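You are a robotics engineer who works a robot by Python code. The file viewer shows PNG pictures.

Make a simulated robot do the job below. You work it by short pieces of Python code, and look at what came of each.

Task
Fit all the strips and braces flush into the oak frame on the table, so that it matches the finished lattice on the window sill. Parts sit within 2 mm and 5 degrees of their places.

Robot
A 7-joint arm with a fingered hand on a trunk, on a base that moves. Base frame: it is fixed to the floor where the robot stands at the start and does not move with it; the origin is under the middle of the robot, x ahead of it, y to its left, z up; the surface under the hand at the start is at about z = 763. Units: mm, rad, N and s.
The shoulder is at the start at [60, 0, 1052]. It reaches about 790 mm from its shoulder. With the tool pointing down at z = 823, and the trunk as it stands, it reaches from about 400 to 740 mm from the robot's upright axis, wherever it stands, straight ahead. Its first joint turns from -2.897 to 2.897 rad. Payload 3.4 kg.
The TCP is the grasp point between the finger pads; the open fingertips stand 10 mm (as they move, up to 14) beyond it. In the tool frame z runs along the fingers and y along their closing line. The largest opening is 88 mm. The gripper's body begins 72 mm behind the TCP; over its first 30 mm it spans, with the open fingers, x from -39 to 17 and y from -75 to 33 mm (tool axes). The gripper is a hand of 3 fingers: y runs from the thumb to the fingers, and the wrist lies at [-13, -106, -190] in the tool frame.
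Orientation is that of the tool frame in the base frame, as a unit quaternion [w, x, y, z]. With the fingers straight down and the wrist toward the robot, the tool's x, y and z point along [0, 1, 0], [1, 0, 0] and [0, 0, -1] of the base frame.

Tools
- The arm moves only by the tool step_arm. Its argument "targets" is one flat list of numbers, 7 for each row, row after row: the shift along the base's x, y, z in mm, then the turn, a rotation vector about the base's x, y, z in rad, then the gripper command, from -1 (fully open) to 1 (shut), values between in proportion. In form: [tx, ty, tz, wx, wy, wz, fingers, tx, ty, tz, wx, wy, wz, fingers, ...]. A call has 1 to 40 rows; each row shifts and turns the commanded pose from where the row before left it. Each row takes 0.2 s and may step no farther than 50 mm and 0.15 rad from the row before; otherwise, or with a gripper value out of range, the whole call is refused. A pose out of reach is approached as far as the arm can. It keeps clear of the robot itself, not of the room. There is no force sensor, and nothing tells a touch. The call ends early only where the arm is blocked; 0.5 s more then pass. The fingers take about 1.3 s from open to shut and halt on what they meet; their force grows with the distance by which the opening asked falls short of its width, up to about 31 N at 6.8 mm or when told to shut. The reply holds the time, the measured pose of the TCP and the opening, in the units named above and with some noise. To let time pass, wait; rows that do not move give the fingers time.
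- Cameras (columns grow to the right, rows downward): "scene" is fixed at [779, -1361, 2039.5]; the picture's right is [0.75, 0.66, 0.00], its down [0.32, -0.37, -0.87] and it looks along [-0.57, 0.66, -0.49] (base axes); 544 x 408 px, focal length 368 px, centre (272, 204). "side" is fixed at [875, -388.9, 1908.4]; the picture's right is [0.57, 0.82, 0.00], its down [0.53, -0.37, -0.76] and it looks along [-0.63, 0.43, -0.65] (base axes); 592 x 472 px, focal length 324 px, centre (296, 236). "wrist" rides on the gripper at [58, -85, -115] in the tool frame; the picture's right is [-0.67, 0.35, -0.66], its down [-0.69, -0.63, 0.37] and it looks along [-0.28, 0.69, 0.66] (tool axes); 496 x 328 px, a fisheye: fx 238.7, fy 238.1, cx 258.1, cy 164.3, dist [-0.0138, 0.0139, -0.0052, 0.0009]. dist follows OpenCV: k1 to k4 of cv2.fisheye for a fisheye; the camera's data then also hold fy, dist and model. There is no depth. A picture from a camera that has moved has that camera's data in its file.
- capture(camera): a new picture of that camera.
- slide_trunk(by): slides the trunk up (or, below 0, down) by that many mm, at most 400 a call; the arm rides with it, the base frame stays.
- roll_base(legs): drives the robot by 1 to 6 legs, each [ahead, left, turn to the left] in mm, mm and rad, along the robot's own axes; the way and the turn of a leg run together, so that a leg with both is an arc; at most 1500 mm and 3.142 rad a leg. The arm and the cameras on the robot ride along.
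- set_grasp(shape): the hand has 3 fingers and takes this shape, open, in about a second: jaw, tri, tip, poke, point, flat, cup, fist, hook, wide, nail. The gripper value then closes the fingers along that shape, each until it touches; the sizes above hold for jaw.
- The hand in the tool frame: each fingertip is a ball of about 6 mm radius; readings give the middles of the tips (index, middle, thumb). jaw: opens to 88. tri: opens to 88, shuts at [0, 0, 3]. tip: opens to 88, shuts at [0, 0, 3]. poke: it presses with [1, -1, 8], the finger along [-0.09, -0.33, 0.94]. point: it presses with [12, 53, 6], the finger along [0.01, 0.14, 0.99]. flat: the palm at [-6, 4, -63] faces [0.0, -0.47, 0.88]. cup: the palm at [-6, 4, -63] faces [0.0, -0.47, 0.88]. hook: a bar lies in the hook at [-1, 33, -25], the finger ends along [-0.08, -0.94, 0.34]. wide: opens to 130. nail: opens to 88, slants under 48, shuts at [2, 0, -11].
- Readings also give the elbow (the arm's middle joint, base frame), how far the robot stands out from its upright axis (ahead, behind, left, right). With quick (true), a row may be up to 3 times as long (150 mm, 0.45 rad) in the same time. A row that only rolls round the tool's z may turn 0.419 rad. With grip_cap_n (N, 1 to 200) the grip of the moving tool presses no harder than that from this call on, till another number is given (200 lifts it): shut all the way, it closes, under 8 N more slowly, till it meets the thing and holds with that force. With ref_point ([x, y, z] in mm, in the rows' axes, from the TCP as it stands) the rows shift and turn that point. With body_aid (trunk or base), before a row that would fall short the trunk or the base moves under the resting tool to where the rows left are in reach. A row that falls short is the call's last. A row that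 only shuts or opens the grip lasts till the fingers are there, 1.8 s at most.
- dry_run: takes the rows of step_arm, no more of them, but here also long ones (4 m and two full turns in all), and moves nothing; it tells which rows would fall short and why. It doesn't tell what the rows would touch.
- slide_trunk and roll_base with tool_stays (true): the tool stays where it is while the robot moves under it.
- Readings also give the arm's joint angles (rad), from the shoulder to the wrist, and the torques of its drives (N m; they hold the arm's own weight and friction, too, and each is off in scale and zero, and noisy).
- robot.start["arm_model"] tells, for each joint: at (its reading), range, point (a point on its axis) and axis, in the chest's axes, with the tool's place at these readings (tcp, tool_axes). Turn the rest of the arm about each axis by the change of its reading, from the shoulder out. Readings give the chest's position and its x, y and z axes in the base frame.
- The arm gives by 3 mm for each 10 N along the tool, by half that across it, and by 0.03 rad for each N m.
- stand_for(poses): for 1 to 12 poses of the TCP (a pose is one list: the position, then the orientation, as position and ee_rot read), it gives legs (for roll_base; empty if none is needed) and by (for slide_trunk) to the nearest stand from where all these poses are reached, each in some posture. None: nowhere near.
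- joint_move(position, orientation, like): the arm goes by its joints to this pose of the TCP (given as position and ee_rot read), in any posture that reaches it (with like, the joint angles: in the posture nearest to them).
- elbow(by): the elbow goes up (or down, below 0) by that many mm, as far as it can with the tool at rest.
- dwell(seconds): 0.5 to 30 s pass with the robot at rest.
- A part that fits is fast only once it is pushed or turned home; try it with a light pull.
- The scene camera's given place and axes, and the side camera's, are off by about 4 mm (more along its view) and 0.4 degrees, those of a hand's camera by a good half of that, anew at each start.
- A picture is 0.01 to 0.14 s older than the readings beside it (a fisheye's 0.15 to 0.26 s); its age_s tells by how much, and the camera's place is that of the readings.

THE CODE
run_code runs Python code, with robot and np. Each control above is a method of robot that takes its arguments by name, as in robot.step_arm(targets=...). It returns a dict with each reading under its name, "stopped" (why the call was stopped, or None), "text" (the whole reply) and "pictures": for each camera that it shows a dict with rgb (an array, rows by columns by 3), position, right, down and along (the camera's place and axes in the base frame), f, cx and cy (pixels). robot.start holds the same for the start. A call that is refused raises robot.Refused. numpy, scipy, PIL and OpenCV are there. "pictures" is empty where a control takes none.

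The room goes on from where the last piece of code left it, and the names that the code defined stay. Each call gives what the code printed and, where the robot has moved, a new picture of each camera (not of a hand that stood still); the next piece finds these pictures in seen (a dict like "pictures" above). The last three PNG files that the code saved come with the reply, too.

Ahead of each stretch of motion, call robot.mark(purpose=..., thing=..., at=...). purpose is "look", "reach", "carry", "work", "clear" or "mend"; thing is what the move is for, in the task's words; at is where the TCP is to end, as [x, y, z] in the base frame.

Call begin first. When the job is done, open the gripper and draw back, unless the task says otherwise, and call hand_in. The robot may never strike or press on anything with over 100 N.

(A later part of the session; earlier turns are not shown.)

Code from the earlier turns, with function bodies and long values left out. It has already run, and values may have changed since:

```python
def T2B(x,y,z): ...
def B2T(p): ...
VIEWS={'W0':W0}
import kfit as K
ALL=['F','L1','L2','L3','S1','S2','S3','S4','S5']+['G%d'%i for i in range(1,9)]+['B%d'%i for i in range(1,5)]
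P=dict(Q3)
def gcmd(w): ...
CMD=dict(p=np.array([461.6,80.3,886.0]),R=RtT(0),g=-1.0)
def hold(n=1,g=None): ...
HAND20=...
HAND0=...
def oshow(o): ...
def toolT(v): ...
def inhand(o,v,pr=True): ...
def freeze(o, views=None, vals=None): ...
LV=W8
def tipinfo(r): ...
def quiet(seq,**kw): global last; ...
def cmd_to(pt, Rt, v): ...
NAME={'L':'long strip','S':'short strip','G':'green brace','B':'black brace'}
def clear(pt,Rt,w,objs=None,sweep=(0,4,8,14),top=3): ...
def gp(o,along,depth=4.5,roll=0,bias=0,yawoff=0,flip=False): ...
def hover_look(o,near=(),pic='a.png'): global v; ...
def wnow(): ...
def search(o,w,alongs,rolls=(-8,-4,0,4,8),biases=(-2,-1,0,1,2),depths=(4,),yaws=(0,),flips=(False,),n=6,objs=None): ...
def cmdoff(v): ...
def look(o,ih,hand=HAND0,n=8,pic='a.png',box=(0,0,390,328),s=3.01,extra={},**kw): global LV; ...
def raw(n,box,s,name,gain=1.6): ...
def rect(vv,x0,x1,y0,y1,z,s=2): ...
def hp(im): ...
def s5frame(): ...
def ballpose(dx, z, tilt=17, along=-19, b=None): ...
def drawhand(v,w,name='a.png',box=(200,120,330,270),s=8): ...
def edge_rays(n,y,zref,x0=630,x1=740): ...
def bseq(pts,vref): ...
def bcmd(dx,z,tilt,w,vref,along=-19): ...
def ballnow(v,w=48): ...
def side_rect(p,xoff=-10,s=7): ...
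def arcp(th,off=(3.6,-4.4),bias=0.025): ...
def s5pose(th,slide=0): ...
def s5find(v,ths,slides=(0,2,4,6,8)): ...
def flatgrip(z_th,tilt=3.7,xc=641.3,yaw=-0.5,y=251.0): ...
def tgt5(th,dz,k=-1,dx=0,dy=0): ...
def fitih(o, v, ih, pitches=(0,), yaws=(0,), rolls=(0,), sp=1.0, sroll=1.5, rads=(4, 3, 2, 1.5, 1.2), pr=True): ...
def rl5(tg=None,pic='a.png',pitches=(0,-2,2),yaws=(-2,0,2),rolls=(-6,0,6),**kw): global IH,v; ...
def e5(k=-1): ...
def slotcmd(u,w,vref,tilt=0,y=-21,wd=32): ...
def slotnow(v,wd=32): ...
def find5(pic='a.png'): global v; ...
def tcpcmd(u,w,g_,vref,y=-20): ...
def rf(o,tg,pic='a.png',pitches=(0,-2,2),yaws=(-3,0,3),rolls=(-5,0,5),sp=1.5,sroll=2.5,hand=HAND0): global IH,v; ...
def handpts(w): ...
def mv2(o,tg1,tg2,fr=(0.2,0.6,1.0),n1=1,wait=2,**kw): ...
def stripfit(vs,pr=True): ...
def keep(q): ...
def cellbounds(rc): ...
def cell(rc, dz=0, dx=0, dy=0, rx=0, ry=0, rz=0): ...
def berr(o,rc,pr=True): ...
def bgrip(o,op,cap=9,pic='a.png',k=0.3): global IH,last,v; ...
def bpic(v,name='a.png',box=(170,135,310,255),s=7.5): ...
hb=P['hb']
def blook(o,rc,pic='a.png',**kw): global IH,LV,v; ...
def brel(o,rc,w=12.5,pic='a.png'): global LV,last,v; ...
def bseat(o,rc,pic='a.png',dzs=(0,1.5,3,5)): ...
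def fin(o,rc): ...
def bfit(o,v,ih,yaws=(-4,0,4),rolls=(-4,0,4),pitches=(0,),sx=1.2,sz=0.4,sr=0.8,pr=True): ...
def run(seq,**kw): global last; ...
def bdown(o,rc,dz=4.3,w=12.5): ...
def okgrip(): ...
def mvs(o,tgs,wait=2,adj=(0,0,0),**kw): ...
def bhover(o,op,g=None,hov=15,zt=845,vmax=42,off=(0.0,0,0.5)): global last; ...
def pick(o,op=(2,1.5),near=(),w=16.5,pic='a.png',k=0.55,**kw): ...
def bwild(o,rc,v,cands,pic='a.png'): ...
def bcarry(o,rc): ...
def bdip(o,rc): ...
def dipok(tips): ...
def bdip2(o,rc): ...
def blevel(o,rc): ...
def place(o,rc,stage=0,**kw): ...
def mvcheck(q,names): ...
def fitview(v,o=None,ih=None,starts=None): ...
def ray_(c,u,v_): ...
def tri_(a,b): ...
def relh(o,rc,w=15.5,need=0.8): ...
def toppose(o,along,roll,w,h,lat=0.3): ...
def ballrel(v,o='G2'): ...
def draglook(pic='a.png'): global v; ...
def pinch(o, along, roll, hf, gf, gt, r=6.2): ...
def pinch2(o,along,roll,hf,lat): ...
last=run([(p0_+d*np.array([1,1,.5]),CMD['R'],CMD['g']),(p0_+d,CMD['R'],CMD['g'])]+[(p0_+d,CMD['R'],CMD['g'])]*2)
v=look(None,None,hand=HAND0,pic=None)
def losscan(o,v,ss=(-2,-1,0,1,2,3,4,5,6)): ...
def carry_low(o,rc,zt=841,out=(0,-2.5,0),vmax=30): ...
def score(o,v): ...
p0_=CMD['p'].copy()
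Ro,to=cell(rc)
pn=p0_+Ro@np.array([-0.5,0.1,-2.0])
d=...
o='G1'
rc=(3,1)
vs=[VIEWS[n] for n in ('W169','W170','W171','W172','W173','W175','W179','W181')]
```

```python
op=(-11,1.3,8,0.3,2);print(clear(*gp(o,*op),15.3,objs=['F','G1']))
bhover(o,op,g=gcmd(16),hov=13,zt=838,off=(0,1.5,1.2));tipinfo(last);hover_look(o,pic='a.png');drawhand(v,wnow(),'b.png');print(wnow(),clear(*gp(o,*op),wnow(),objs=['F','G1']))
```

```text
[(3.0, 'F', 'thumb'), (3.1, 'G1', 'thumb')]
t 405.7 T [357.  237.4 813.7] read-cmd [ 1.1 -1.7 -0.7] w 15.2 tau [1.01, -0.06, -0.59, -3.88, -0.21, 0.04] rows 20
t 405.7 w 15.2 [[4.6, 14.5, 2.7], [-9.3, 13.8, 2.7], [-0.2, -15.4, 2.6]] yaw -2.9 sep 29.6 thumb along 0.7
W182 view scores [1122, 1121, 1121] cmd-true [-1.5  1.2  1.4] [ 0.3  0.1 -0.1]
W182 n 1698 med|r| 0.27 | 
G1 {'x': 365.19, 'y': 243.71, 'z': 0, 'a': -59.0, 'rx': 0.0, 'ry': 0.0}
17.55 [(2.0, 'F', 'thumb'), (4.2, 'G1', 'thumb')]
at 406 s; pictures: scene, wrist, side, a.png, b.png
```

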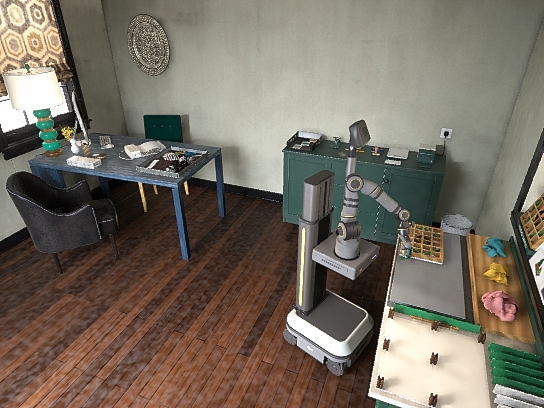

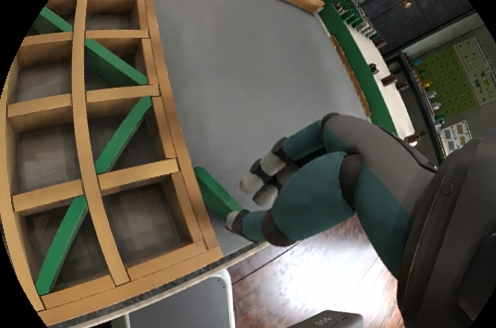

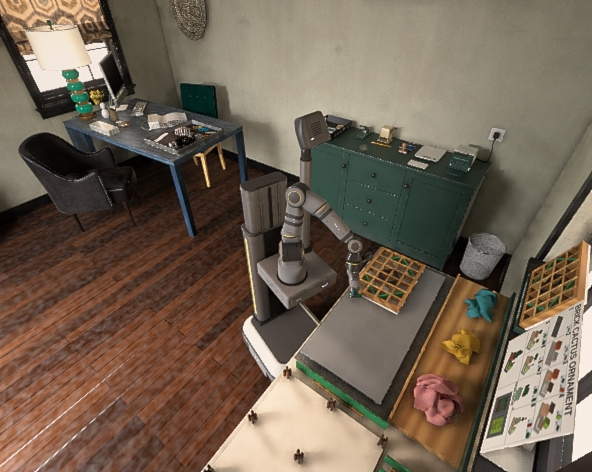

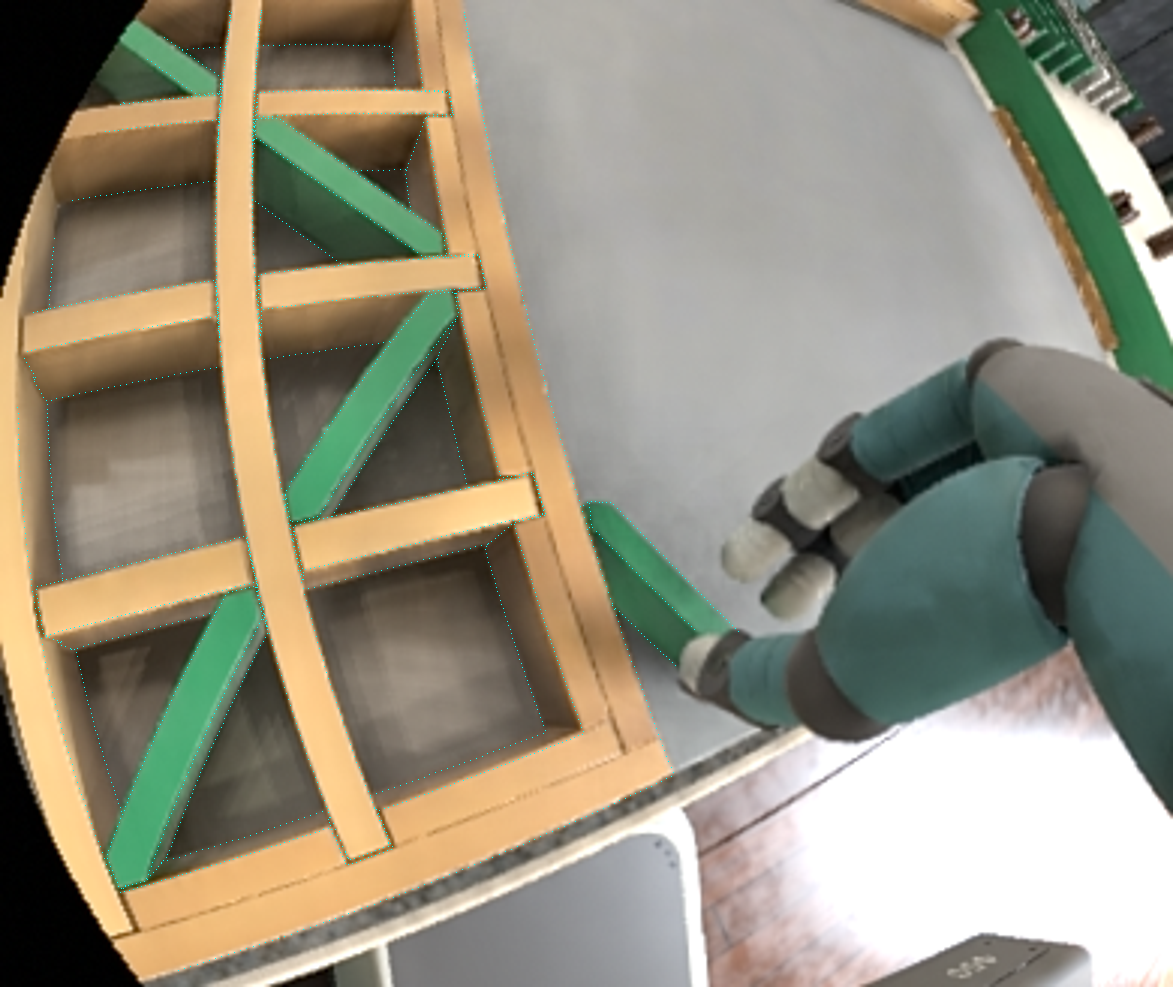

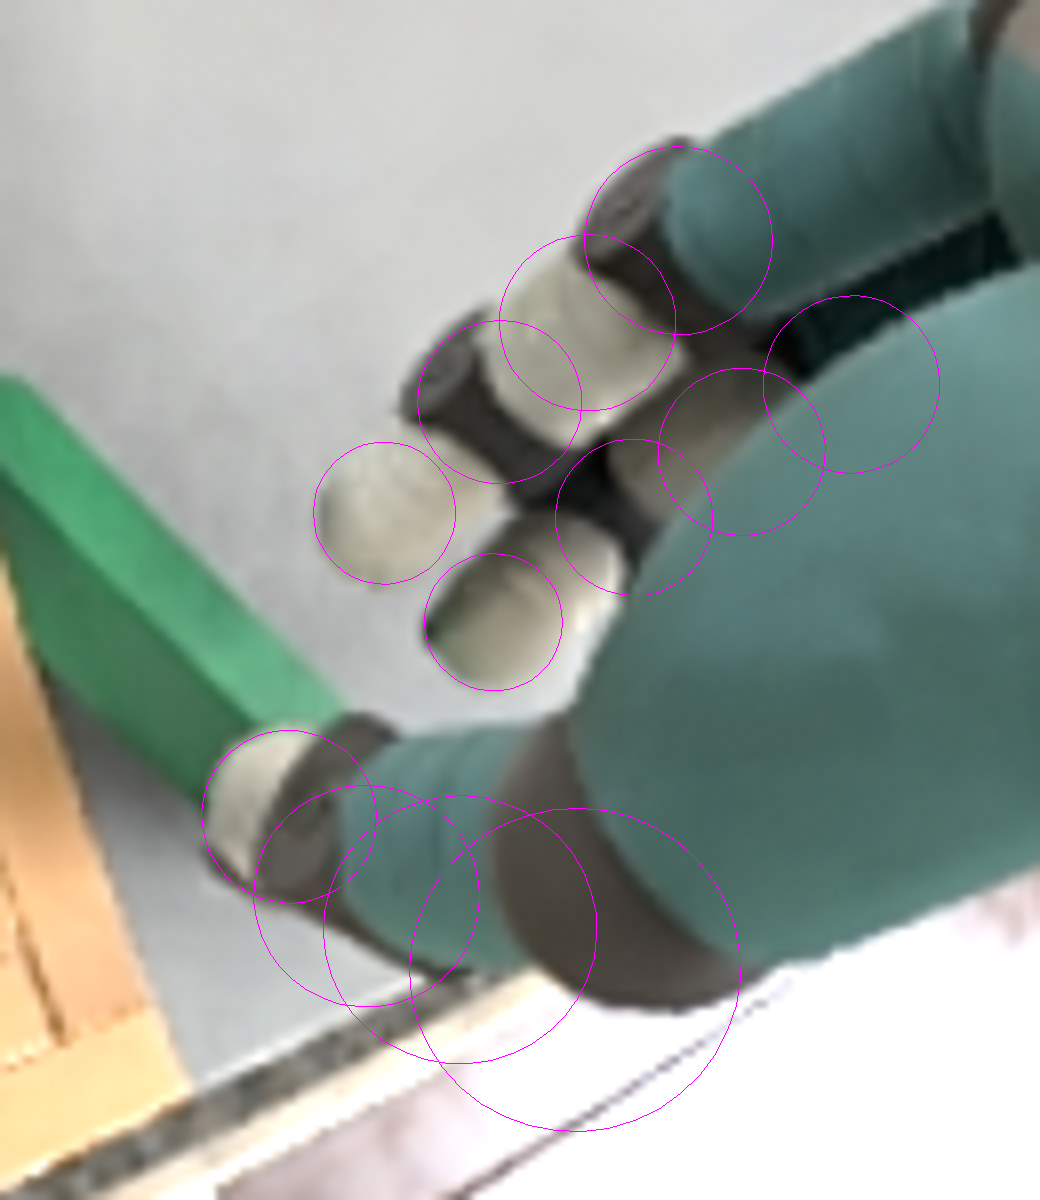

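```python
op=(-11,1.4,8,1.0,2);pt,Rt=gp(o,*op);print(clear(pt,Rt,17,objs=['F','G1']))
pc,Rc=cmd_to(pt,Rt,LV);pc=pt+0.75*(pc-pt);p0_=CMD['p'].copy()
seq=[(p0_+(pc-p0_)*np.array([min(1,2*s),min(1,2*s),s]),Rt,CMD['g']) for s in (0.25,0.6,0.88,1.0)]
last=run(seq+[seq[-1]]*2)
freeze(o,[q for q in VIEWS.values() if o in q.get('objs',[])])
v=look(None,None,hand=HAND20,pic=None)
K.fit([v],P,{o+'.'+k:(P[o+'.'+k],s) for k,s in (('x',.5),('y',.5),('a',1),('ry',2))},rads=(2.5,1.8,1.2),only=[o],verbose=False);oshow(o)
Rt_,pt_=toolT(v);R,t=K.pose(o,P);print('tcp rel',np.round(R.T@(pt_-t),1),'thumb',np.round(R.T@(pt_+Rt_@[0,-14.5,2]-t),1));c=clear(pt_,Rt_,17,objs=['F','G1'],sweep=(0,));print(c)
if abs(P[o+'.ry'])<2.5 and (R.T@(pt_+Rt_@[0,-14.5,2]-t))[2]<-0.3:
    r=quiet(hold(3,1.0),grip_cap_n=7.5)
    freeze(o,[q for q in VIEWS.values() if o in q.get('objs',[])]);P[o+'.ry']=0;R0,t0=K.pose(o,P)
    ALL.remove(o);v=look(None,None,hand=HAND0,pic=None);ALL.append(o);v['objs'].append(o)
    Rt,pt=toolT(v);IH=(Rt.T@R0,Rt.T@(t0+R0@[1,0,.4]-pt))
    bfit(o,v,IH,rolls=(0,5,10),sz=0.4);IH=inhand(o,v);oshow(o)
bpic(v,'a.png')
```

```text
[(2.7, 'F', 'thumb'), (3.3, 'G1', 'thumb')]
t 407.0 T [354.9 235.3 797.7] read-cmd [-0.3 -2.8 -2.2] w 15.2 tau [0.76, 0.42, -0.65, -3.7, -0.17, 0.07] rows 6
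W183 view scores [1020, 1020, 1017] cmd-true [-1.9  2.1  0.8] [ 0.3 -0.1 -0. ]
G1 {'x': 365.19, 'y': 243.73, 'z': 0, 'a': -58.89, 'rx': 0.0, 'ry': 2.88}
tcp rel [  2.5 -10.9  -1. ] thumb [-12.1 -11.4  -1.8]
[(1.8, 'G1', 'thumb'), (3.7, 'F', 'thumb')]
at 407 s; pictures: scene, wrist, side, a.png
```

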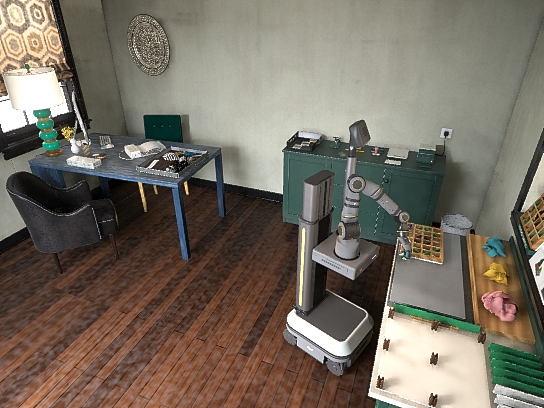

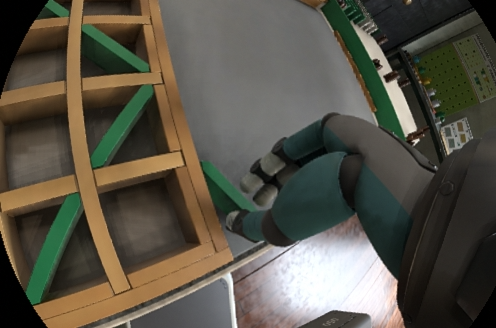

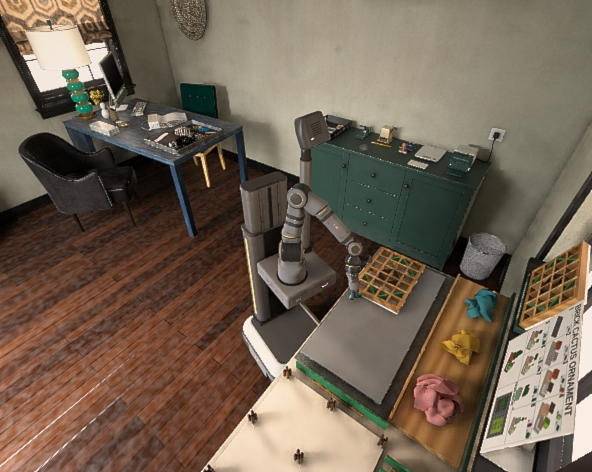

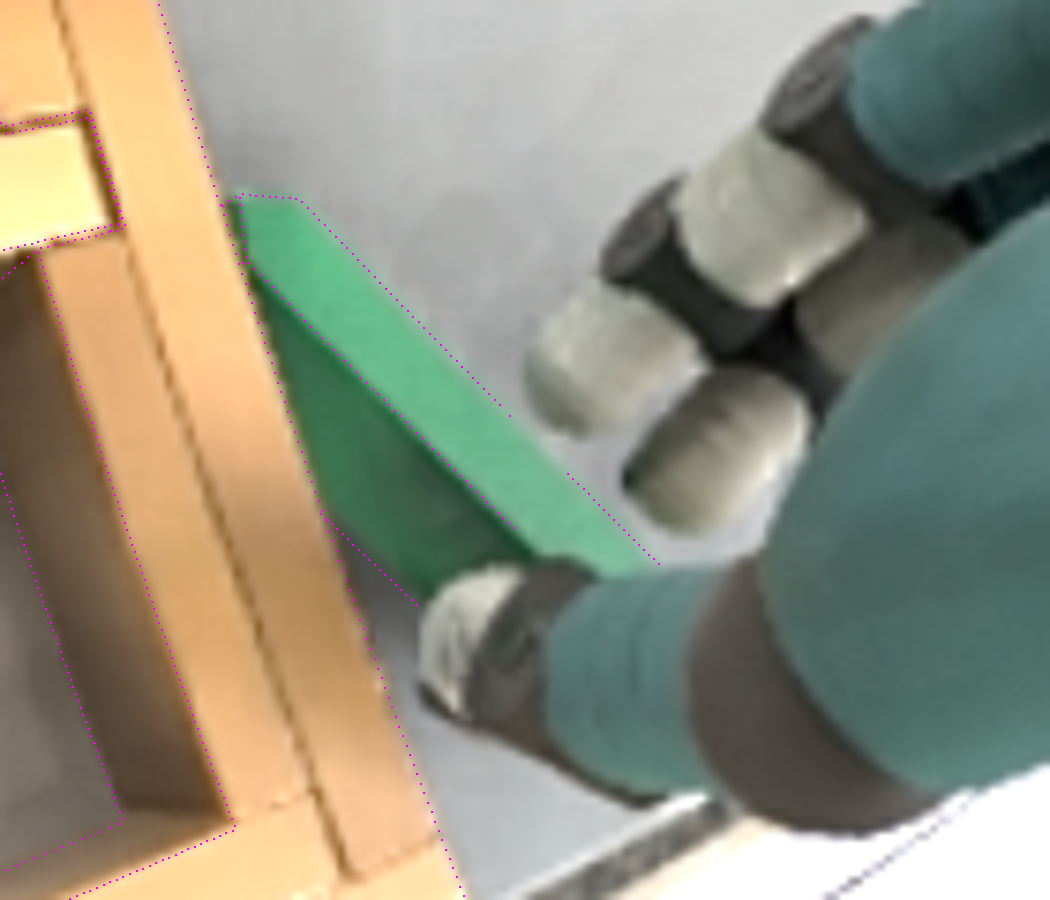

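```python
P[o+'.ry']=0
r=quiet(hold(3,1.0),grip_cap_n=7.5)
freeze(o,[q for q in VIEWS.values() if o in q.get('objs',[])]);R0,t0=K.pose(o,P)
ALL.remove(o);v=look(None,None,hand=HAND0,pic=None);ALL.append(o);v['objs'].append(o)
Rt,pt=toolT(v);IH=(Rt.T@R0,Rt.T@(t0+R0@[2.5,0,.4]-pt))
bfit(o,v,IH,rolls=(0,5,10),sz=0.3,sr=0.4);IH=inhand(o,v);oshow(o);bpic(v,'a.png')
```

```text
t 408.3 w 3.4 [[5.4, 7.5, 3.6], [-8.2, 9.0, 3.7], [-0.2, -8.2, 2.5]] yaw 6.3 sep 16.2 thumb along 3.0
W184 view scores [988, 987, 987] cmd-true [-1.9  1.7  1.3] [ 0.2 -0.1 -0.1]
scores [(56, -54.7, 11.3, 0.2), (55, -54.8, 11.0, 0.3), (54, -55.3, 11.3, -0.0), (54, -55.3, 11.0, 0.1), (52, -55.3, 10.4, 0.3)]
G1 in hand: pos [ 0.13 10.86  1.87] rot [0.41 3.51 2.32]
G1 {'x': 366.38, 'y': 242.0, 'z': 0.18, 'a': -54.66, 'rx': 0.6, 'ry': 11.34}
at 408 s; pictures: scene, wrist, side, a.png
```

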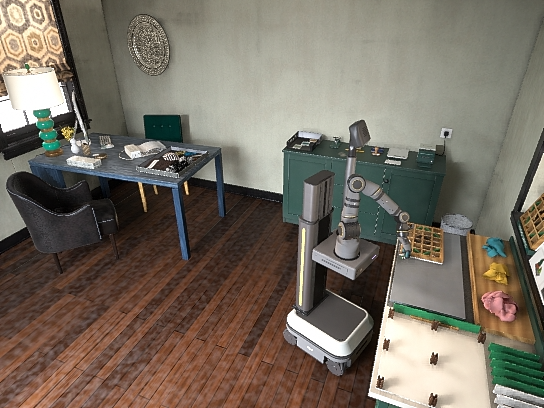

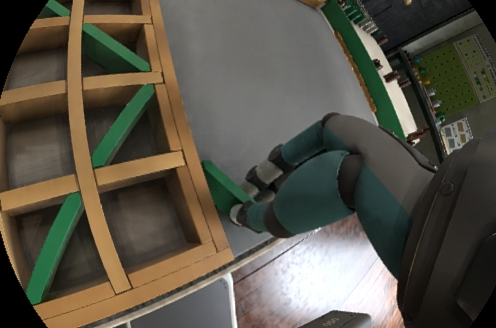

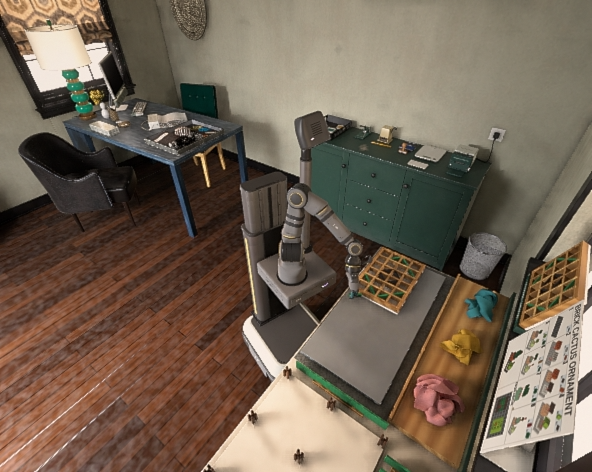

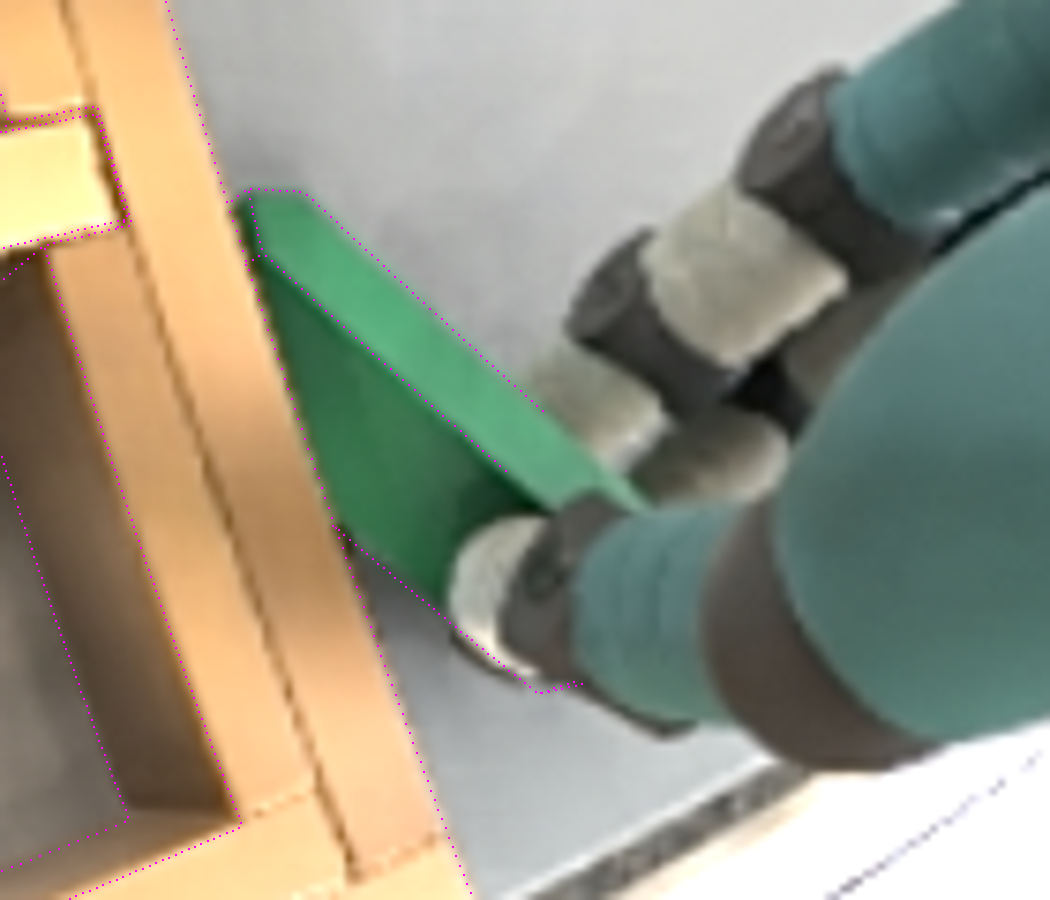

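```python
d,e,tips=carry_low(o,rc,zt=846,out=(0,-5,0),vmax=38);print(relh(o,rc))
```

```text
gaps [5.4, 8.6, 16.5, 15.8, 15.7, 15.6, 15.3, 15.3, 15.1, 9.0, 4.5]
t 413.1 T [354.6 493.2 834.2] read-cmd [ 0.7 -1.  -0.8] w 1.1 tau [0.97, -7.96, 1.78, -4.27, -0.36, 0.32] rows 14
t 413.1 w 1.1 [[5.6, 6.2, 4.5], [-10.0, 8.7, 2.8], [0.4, -9.0, 2.7]] yaw 9.1 sep 15.8 thumb along 5.2
W185 view scores [1450, 1450, 1450] cmd-true [0.4 1.2 1.1] [0.5 0.2 0.2]
G1 in hand: pos [ 0.32 10.75  1.73] rot [1.03 2.23 2.03]
G1 (3, 1) top [-1.82 -1.26 28.77] rot [ 6.56 -1.59 -0.5 ] bottom tips + [-1.    1.03 10.45] - [-1.42  1.41  3.84]
(11.3, [(1.0, 'S2', 'middle'), (1.5, 'F', 'thumb'), (11.5, 'L3', 'index')])
at 413 s; pictures: scene, wrist, side, c.png
```

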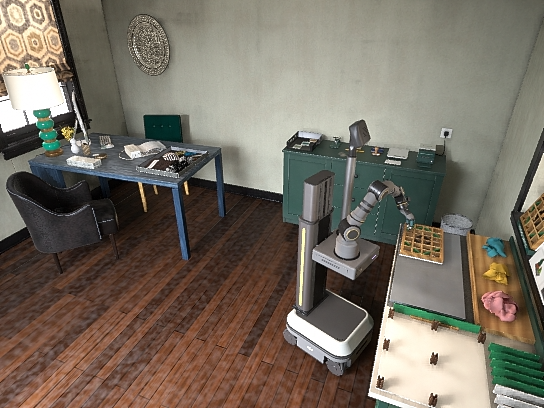

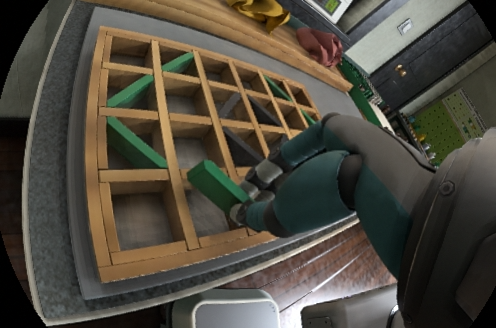

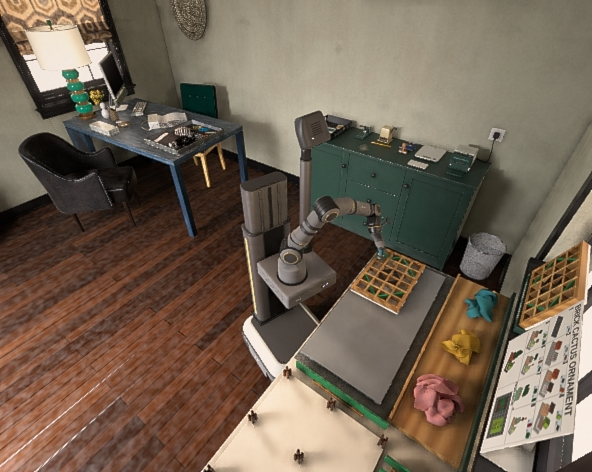

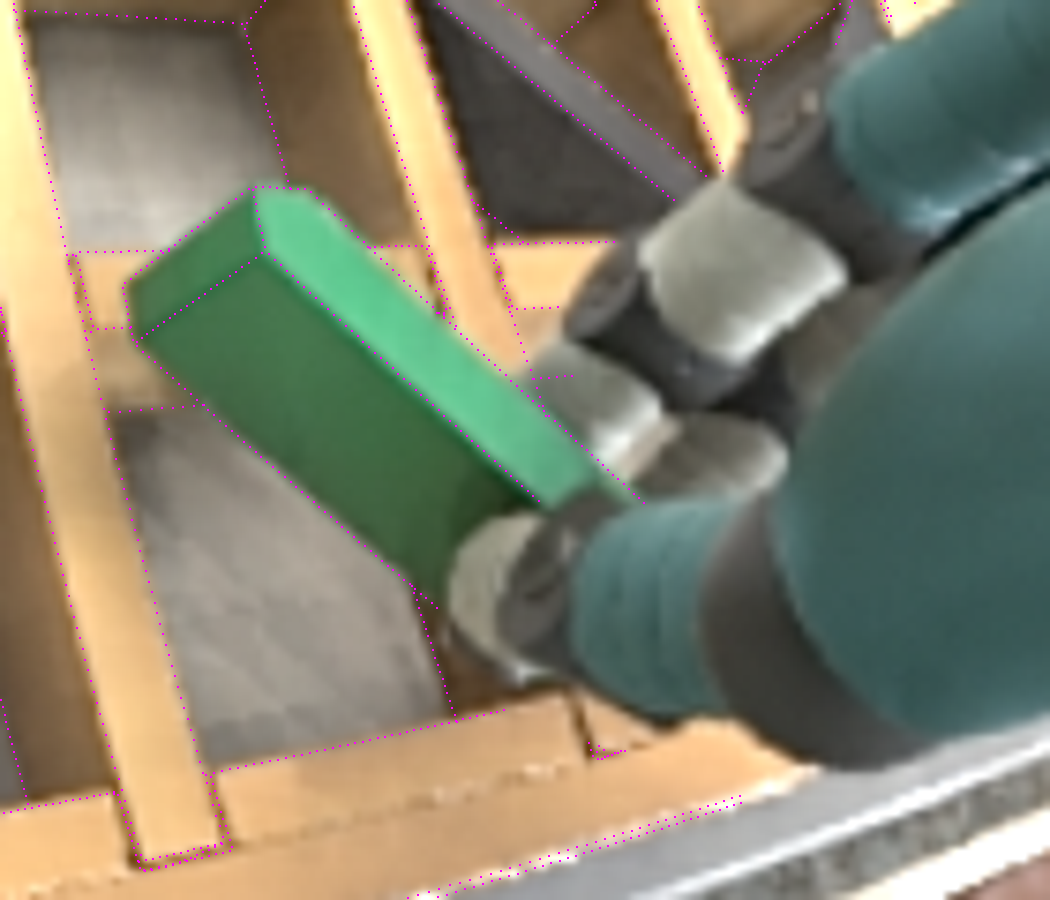

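```python
sc_=losscan(o,LV,ss=(-2,-1,0,1,2,3));mvcheck('G5',['W185'])
adj=np.array([0,0,0.3*(0.2-cmdoff(LV)[0][2])])
mvs(o,[cell(rc,hb+4.5,dy=2.5,rx=6),cell(rc,hb+1.8,dy=2.4,rx=6),cell(rc,hb-0.6,dy=2.0,rx=6),cell(rc,hb-1.2,dy=0.9,rx=6),cell(rc,hb-1.4,dy=-0.2,dx=.2,rx=6)],adj=adj,wait=3)
d,e,tips=blook(o,rc,pic='b.png',sr=0.4);tipinfo(last);print(dipok(tips))
```

```text
-2 90.7 z 35.1 in hand [ 1.5 10.5  0.2] [1.5 2.8 2.4] lat at balls 1.3
-1 88.9 z 35.8 in hand [ 0.9 10.6  1. ] [1.4 2.5 2.3] lat at balls 0.7
0 87.4 z 36.5 in hand [ 0.3 10.7  1.7] [1.4 2.3 2.3] lat at balls 0.2
1 85.7 z 37.3 in hand [-0.2 10.8  2.5] [1.3 2.  2.3] lat at balls -0.4
2 82.3 z 38.0 in hand [-0.8 10.9  3.3] [1.3 1.7 2.3] lat at balls -1.0
3 79.2 z 38.8 in hand [-1.4 11.   4. ] [1.2 1.4 2.3] lat at balls -1.5
G5 (2, 0) views 1 pos [-0.12  0.17  0.9 ] rot [0.3 1.3 0.6] sd z 0.55
t 414.7 T [354.  489.2 825.2] read-cmd [-0.4 -2.7 -1.1] w 1.1 tau [0.79, -7.65, 1.71, -3.73, -0.37, 0.57] rows 8
W186 view scores [1631, 1630, 1629] cmd-true [0.1 2.2 1.6] [0.5 0.2 0.1]
G1 in hand: pos [ 0.93 10.85  1.46] rot [1.39 3.66 0.75]
G1 (3, 1) top [ 1.79 -2.9  19.21] rot [ 6.48  1.45 -1.13] bottom tips + [ 1.87 -0.63  0.83] - [ 0.65 -0.25 -5.68]
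t 414.7 w 1.1 [[5.6, 6.2, 4.5], [-8.4, 7.9, 3.4], [0.4, -9.0, 2.7]] yaw 6.9 sep 15.7 thumb along 3.7
False
at 415 s; pictures: scene, wrist, side, b.png
```

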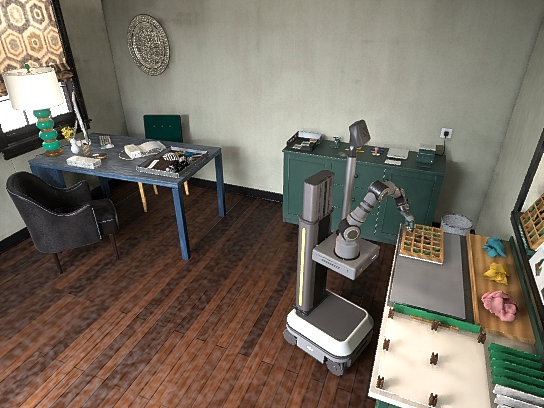

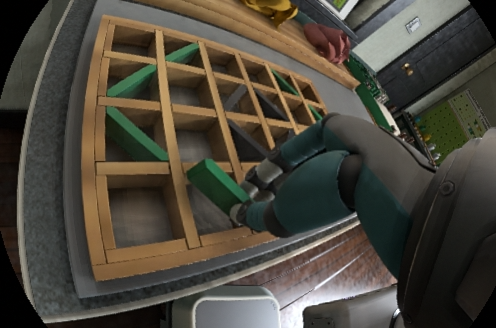

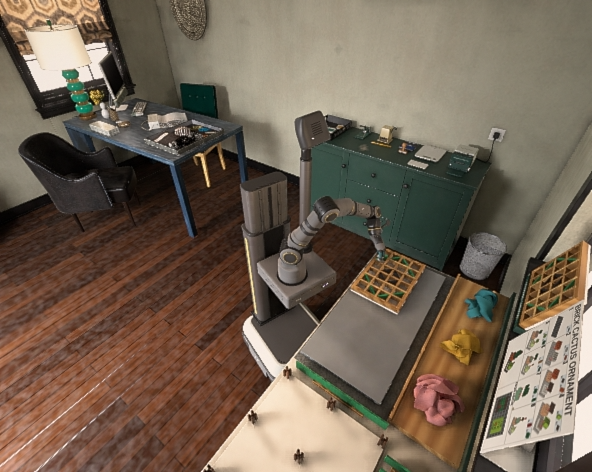

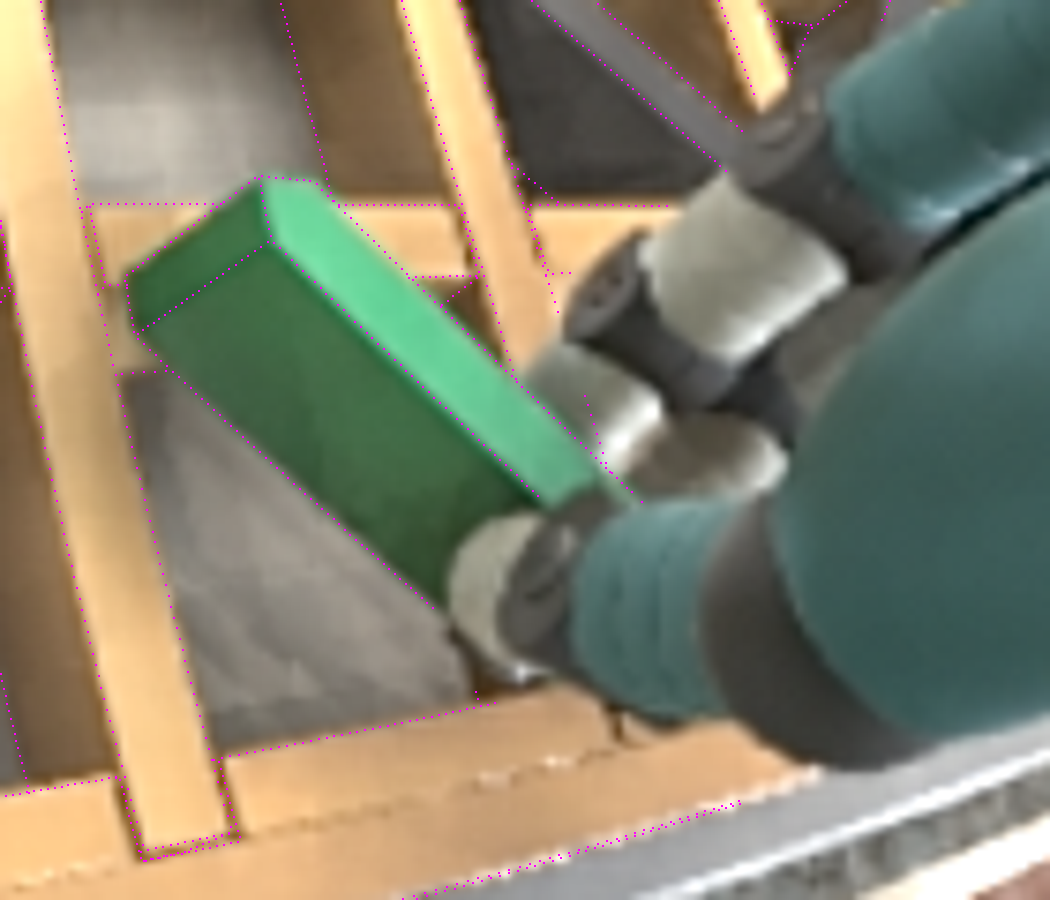

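```python
mvs(o,[cell(rc,hb-2.4,dy=-0.3,dx=0.15,rx=6.5,ry=0.5,rz=-0.4)],wait=3)
d,e,tips=blook(o,rc,pic='a.png',sr=0.3,sz=0.25);tipinfo(last)
```

```text
t 415.6 T [353.2 490.  824.4] read-cmd [-0.4 -2.8 -1.9] w 1.1 tau [1.06, -8.32, 1.88, -4.08, -0.28, 0.38] rows 4
W187 view scores [1496, 1496, 1495] cmd-true [0.1 2.4 1.4] [0.3 0.1 0.3]
G1 in hand: pos [ 0.69 10.74  1.54] rot [1.81 2.97 1.6 ]
G1 (3, 1) top [ 0.19 -3.06 19.49] rot [ 6.93 -0.03  0.24] bottom tips + [ 0.07 -0.65  1.35] - [ 0.32 -0.22 -5.62]
t 415.6 w 1.1 [[5.6, 6.2, 4.5], [-8.4, 7.9, 3.4], [0.4, -9.0, 2.7]] yaw 6.9 sep 15.7 thumb along 3.7
at 416 s; pictures: scene, wrist, side, a.png
```

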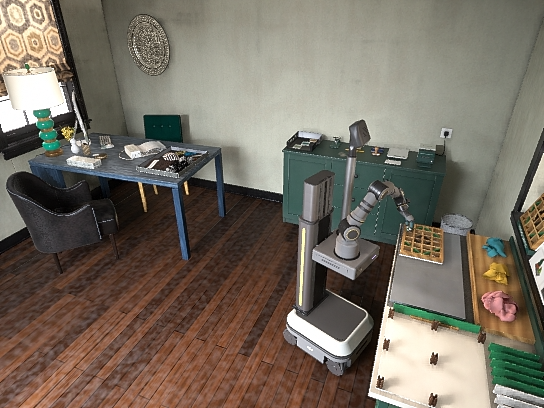

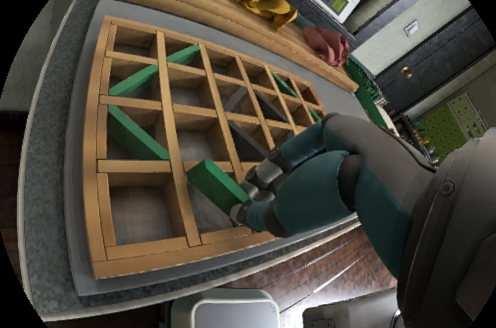

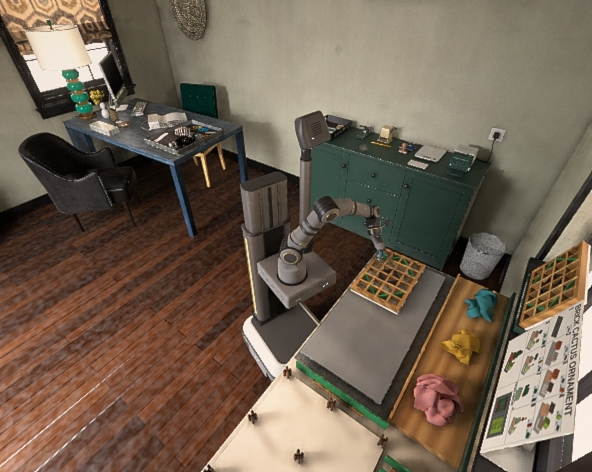

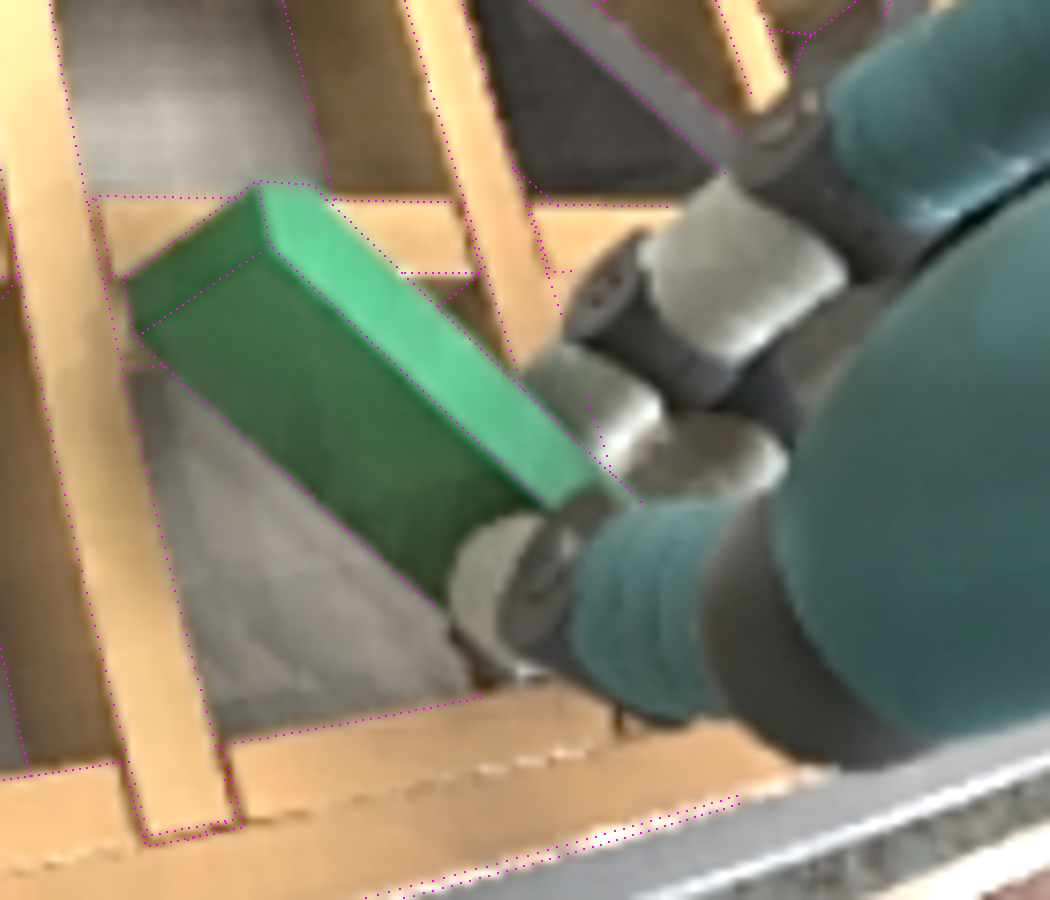

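```python
mvs(o,[cell(rc,hb-3.4,dy=-0.6,dx=0.4,rx=4.5),cell(rc,hb-5.2,dy=-0.5,dx=.4,rx=1.8),cell(rc,hb-7,dy=-0.25,dx=.3,rx=0)])
d,e,tips=blook(o,rc,pic='a.png',pitches=(0,-5,5));tipinfo(last);print(relh(o,rc))
```

```text
t 416.9 T [355.5 491.5 823.2] read-cmd [ 0.1 -3.1  0.3] w 1.1 tau [0.89, -8.17, 2.0, -3.79, -0.36, 0.47] rows 5
W188 view scores [1617, 1614, 1614] cmd-true [0.4 3.2 0.8] [ 0.4  0.  -0. ]
G1 in hand: pos [ 0.93 10.78  1.46] rot [2.02 3.6  1.35]
G1 (3, 1) top [ 0.89 -0.95 15.27] rot [0.07 0.64 0.03] bottom tips + [ 0.63 -0.92 -6.47] - [ 0.66 -0.92 -6.54]
t 416.9 w 1.1 [[5.6, 6.2, 4.5], [-8.4, 7.9, 3.4], [0.4, -9.0, 2.7]] yaw 6.9 sep 15.7 thumb along 3.7
(10.8, [(0.9, 'F', 'thumb'), (1.4, 'S2', 'middle'), (11.8, 'L3', 'index')])
at 417 s; pictures: scene, wrist, side, a.png
```

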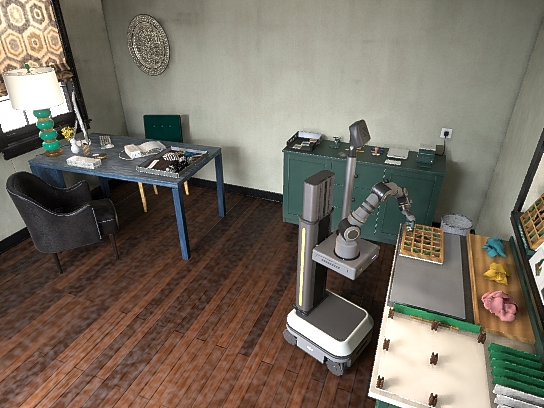

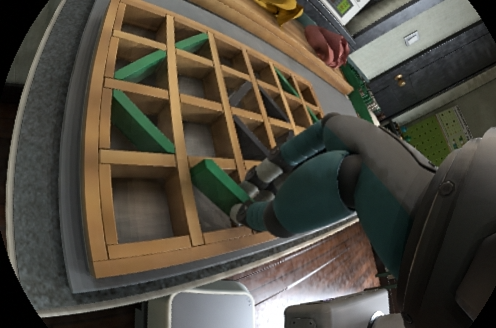

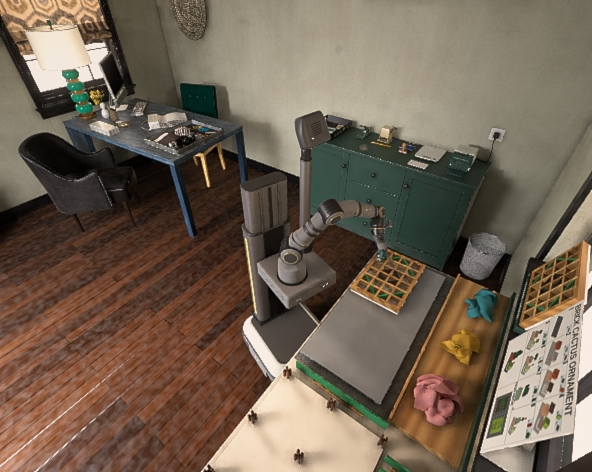

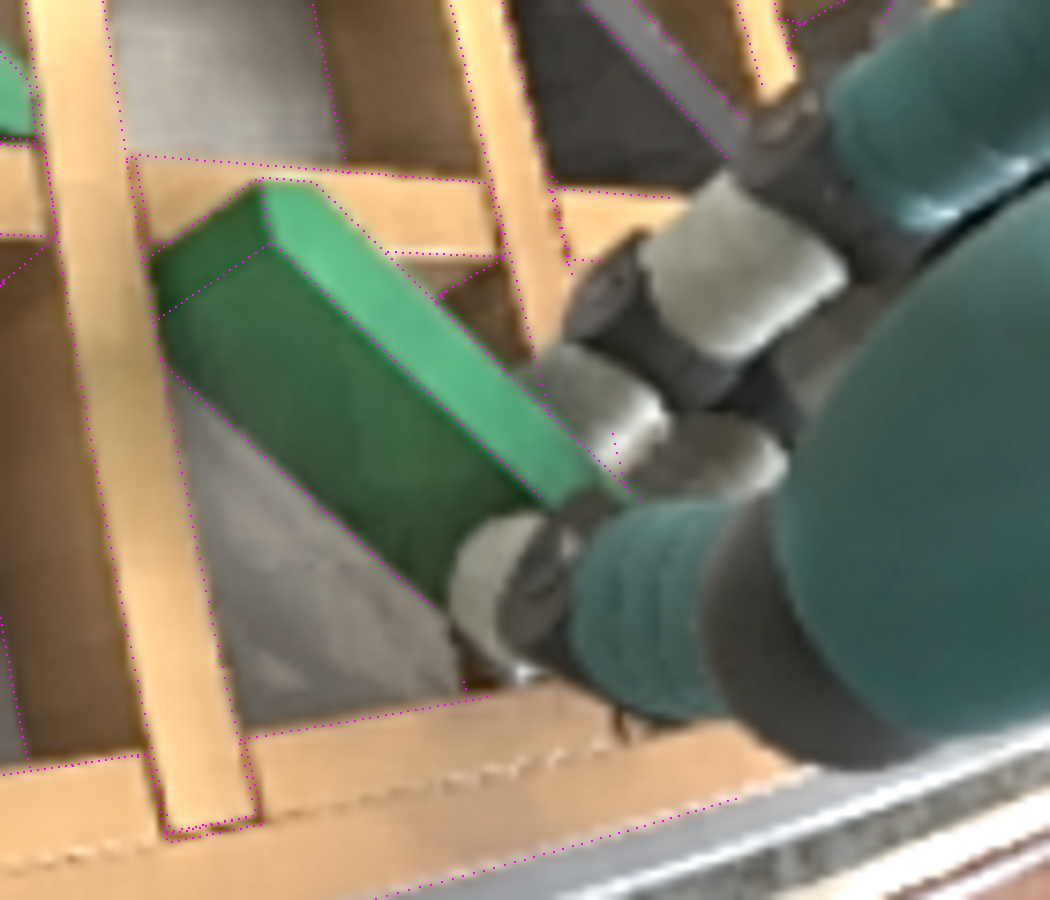

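```python
p0_=CMD['p'].copy();Ro,to=cell(rc);pn=p0_+Ro@np.array([-0.5,0.5,-4.2])
run([((p0_+pn)/2,CMD['R'],1.0),(pn,CMD['R'],1.0),(pn,CMD['R'],1.0)])
d,e,tips=brel(o,rc,w=12.5)
if d[2]>1.5: d,e,tips=bseat(o,rc,dzs=(0,3,6,9,12))
```

```text
t 417.8 T [354.1 492.3 816.3] read-cmd [-1.4 -3.  -2.4] w 1.1 tau [0.83, -8.66, 1.82, -3.72, -0.36, 0.23] rows 3
t 419.6 w 12.6 [[4.6, 13.2, 3.8], [-8.9, 12.6, 3.1], [-0.5, -13.9, 1.5]] yaw -2.5 sep 26.8 thumb along 0.5
W189 view scores [1631, 1631, 1631] cmd-true [-0.3  3.1  1.3] [ 0.4  0.  -0.1]
G1 (3, 1) top [0.08 0.27 0.04] rot [-0.89  0.49  0.35] bottom tips + [ -0.28  -0.07 -22.18] - [  0.07  -0.06 -21.28]
at 420 s; pictures: scene, wrist, side, a.png
```

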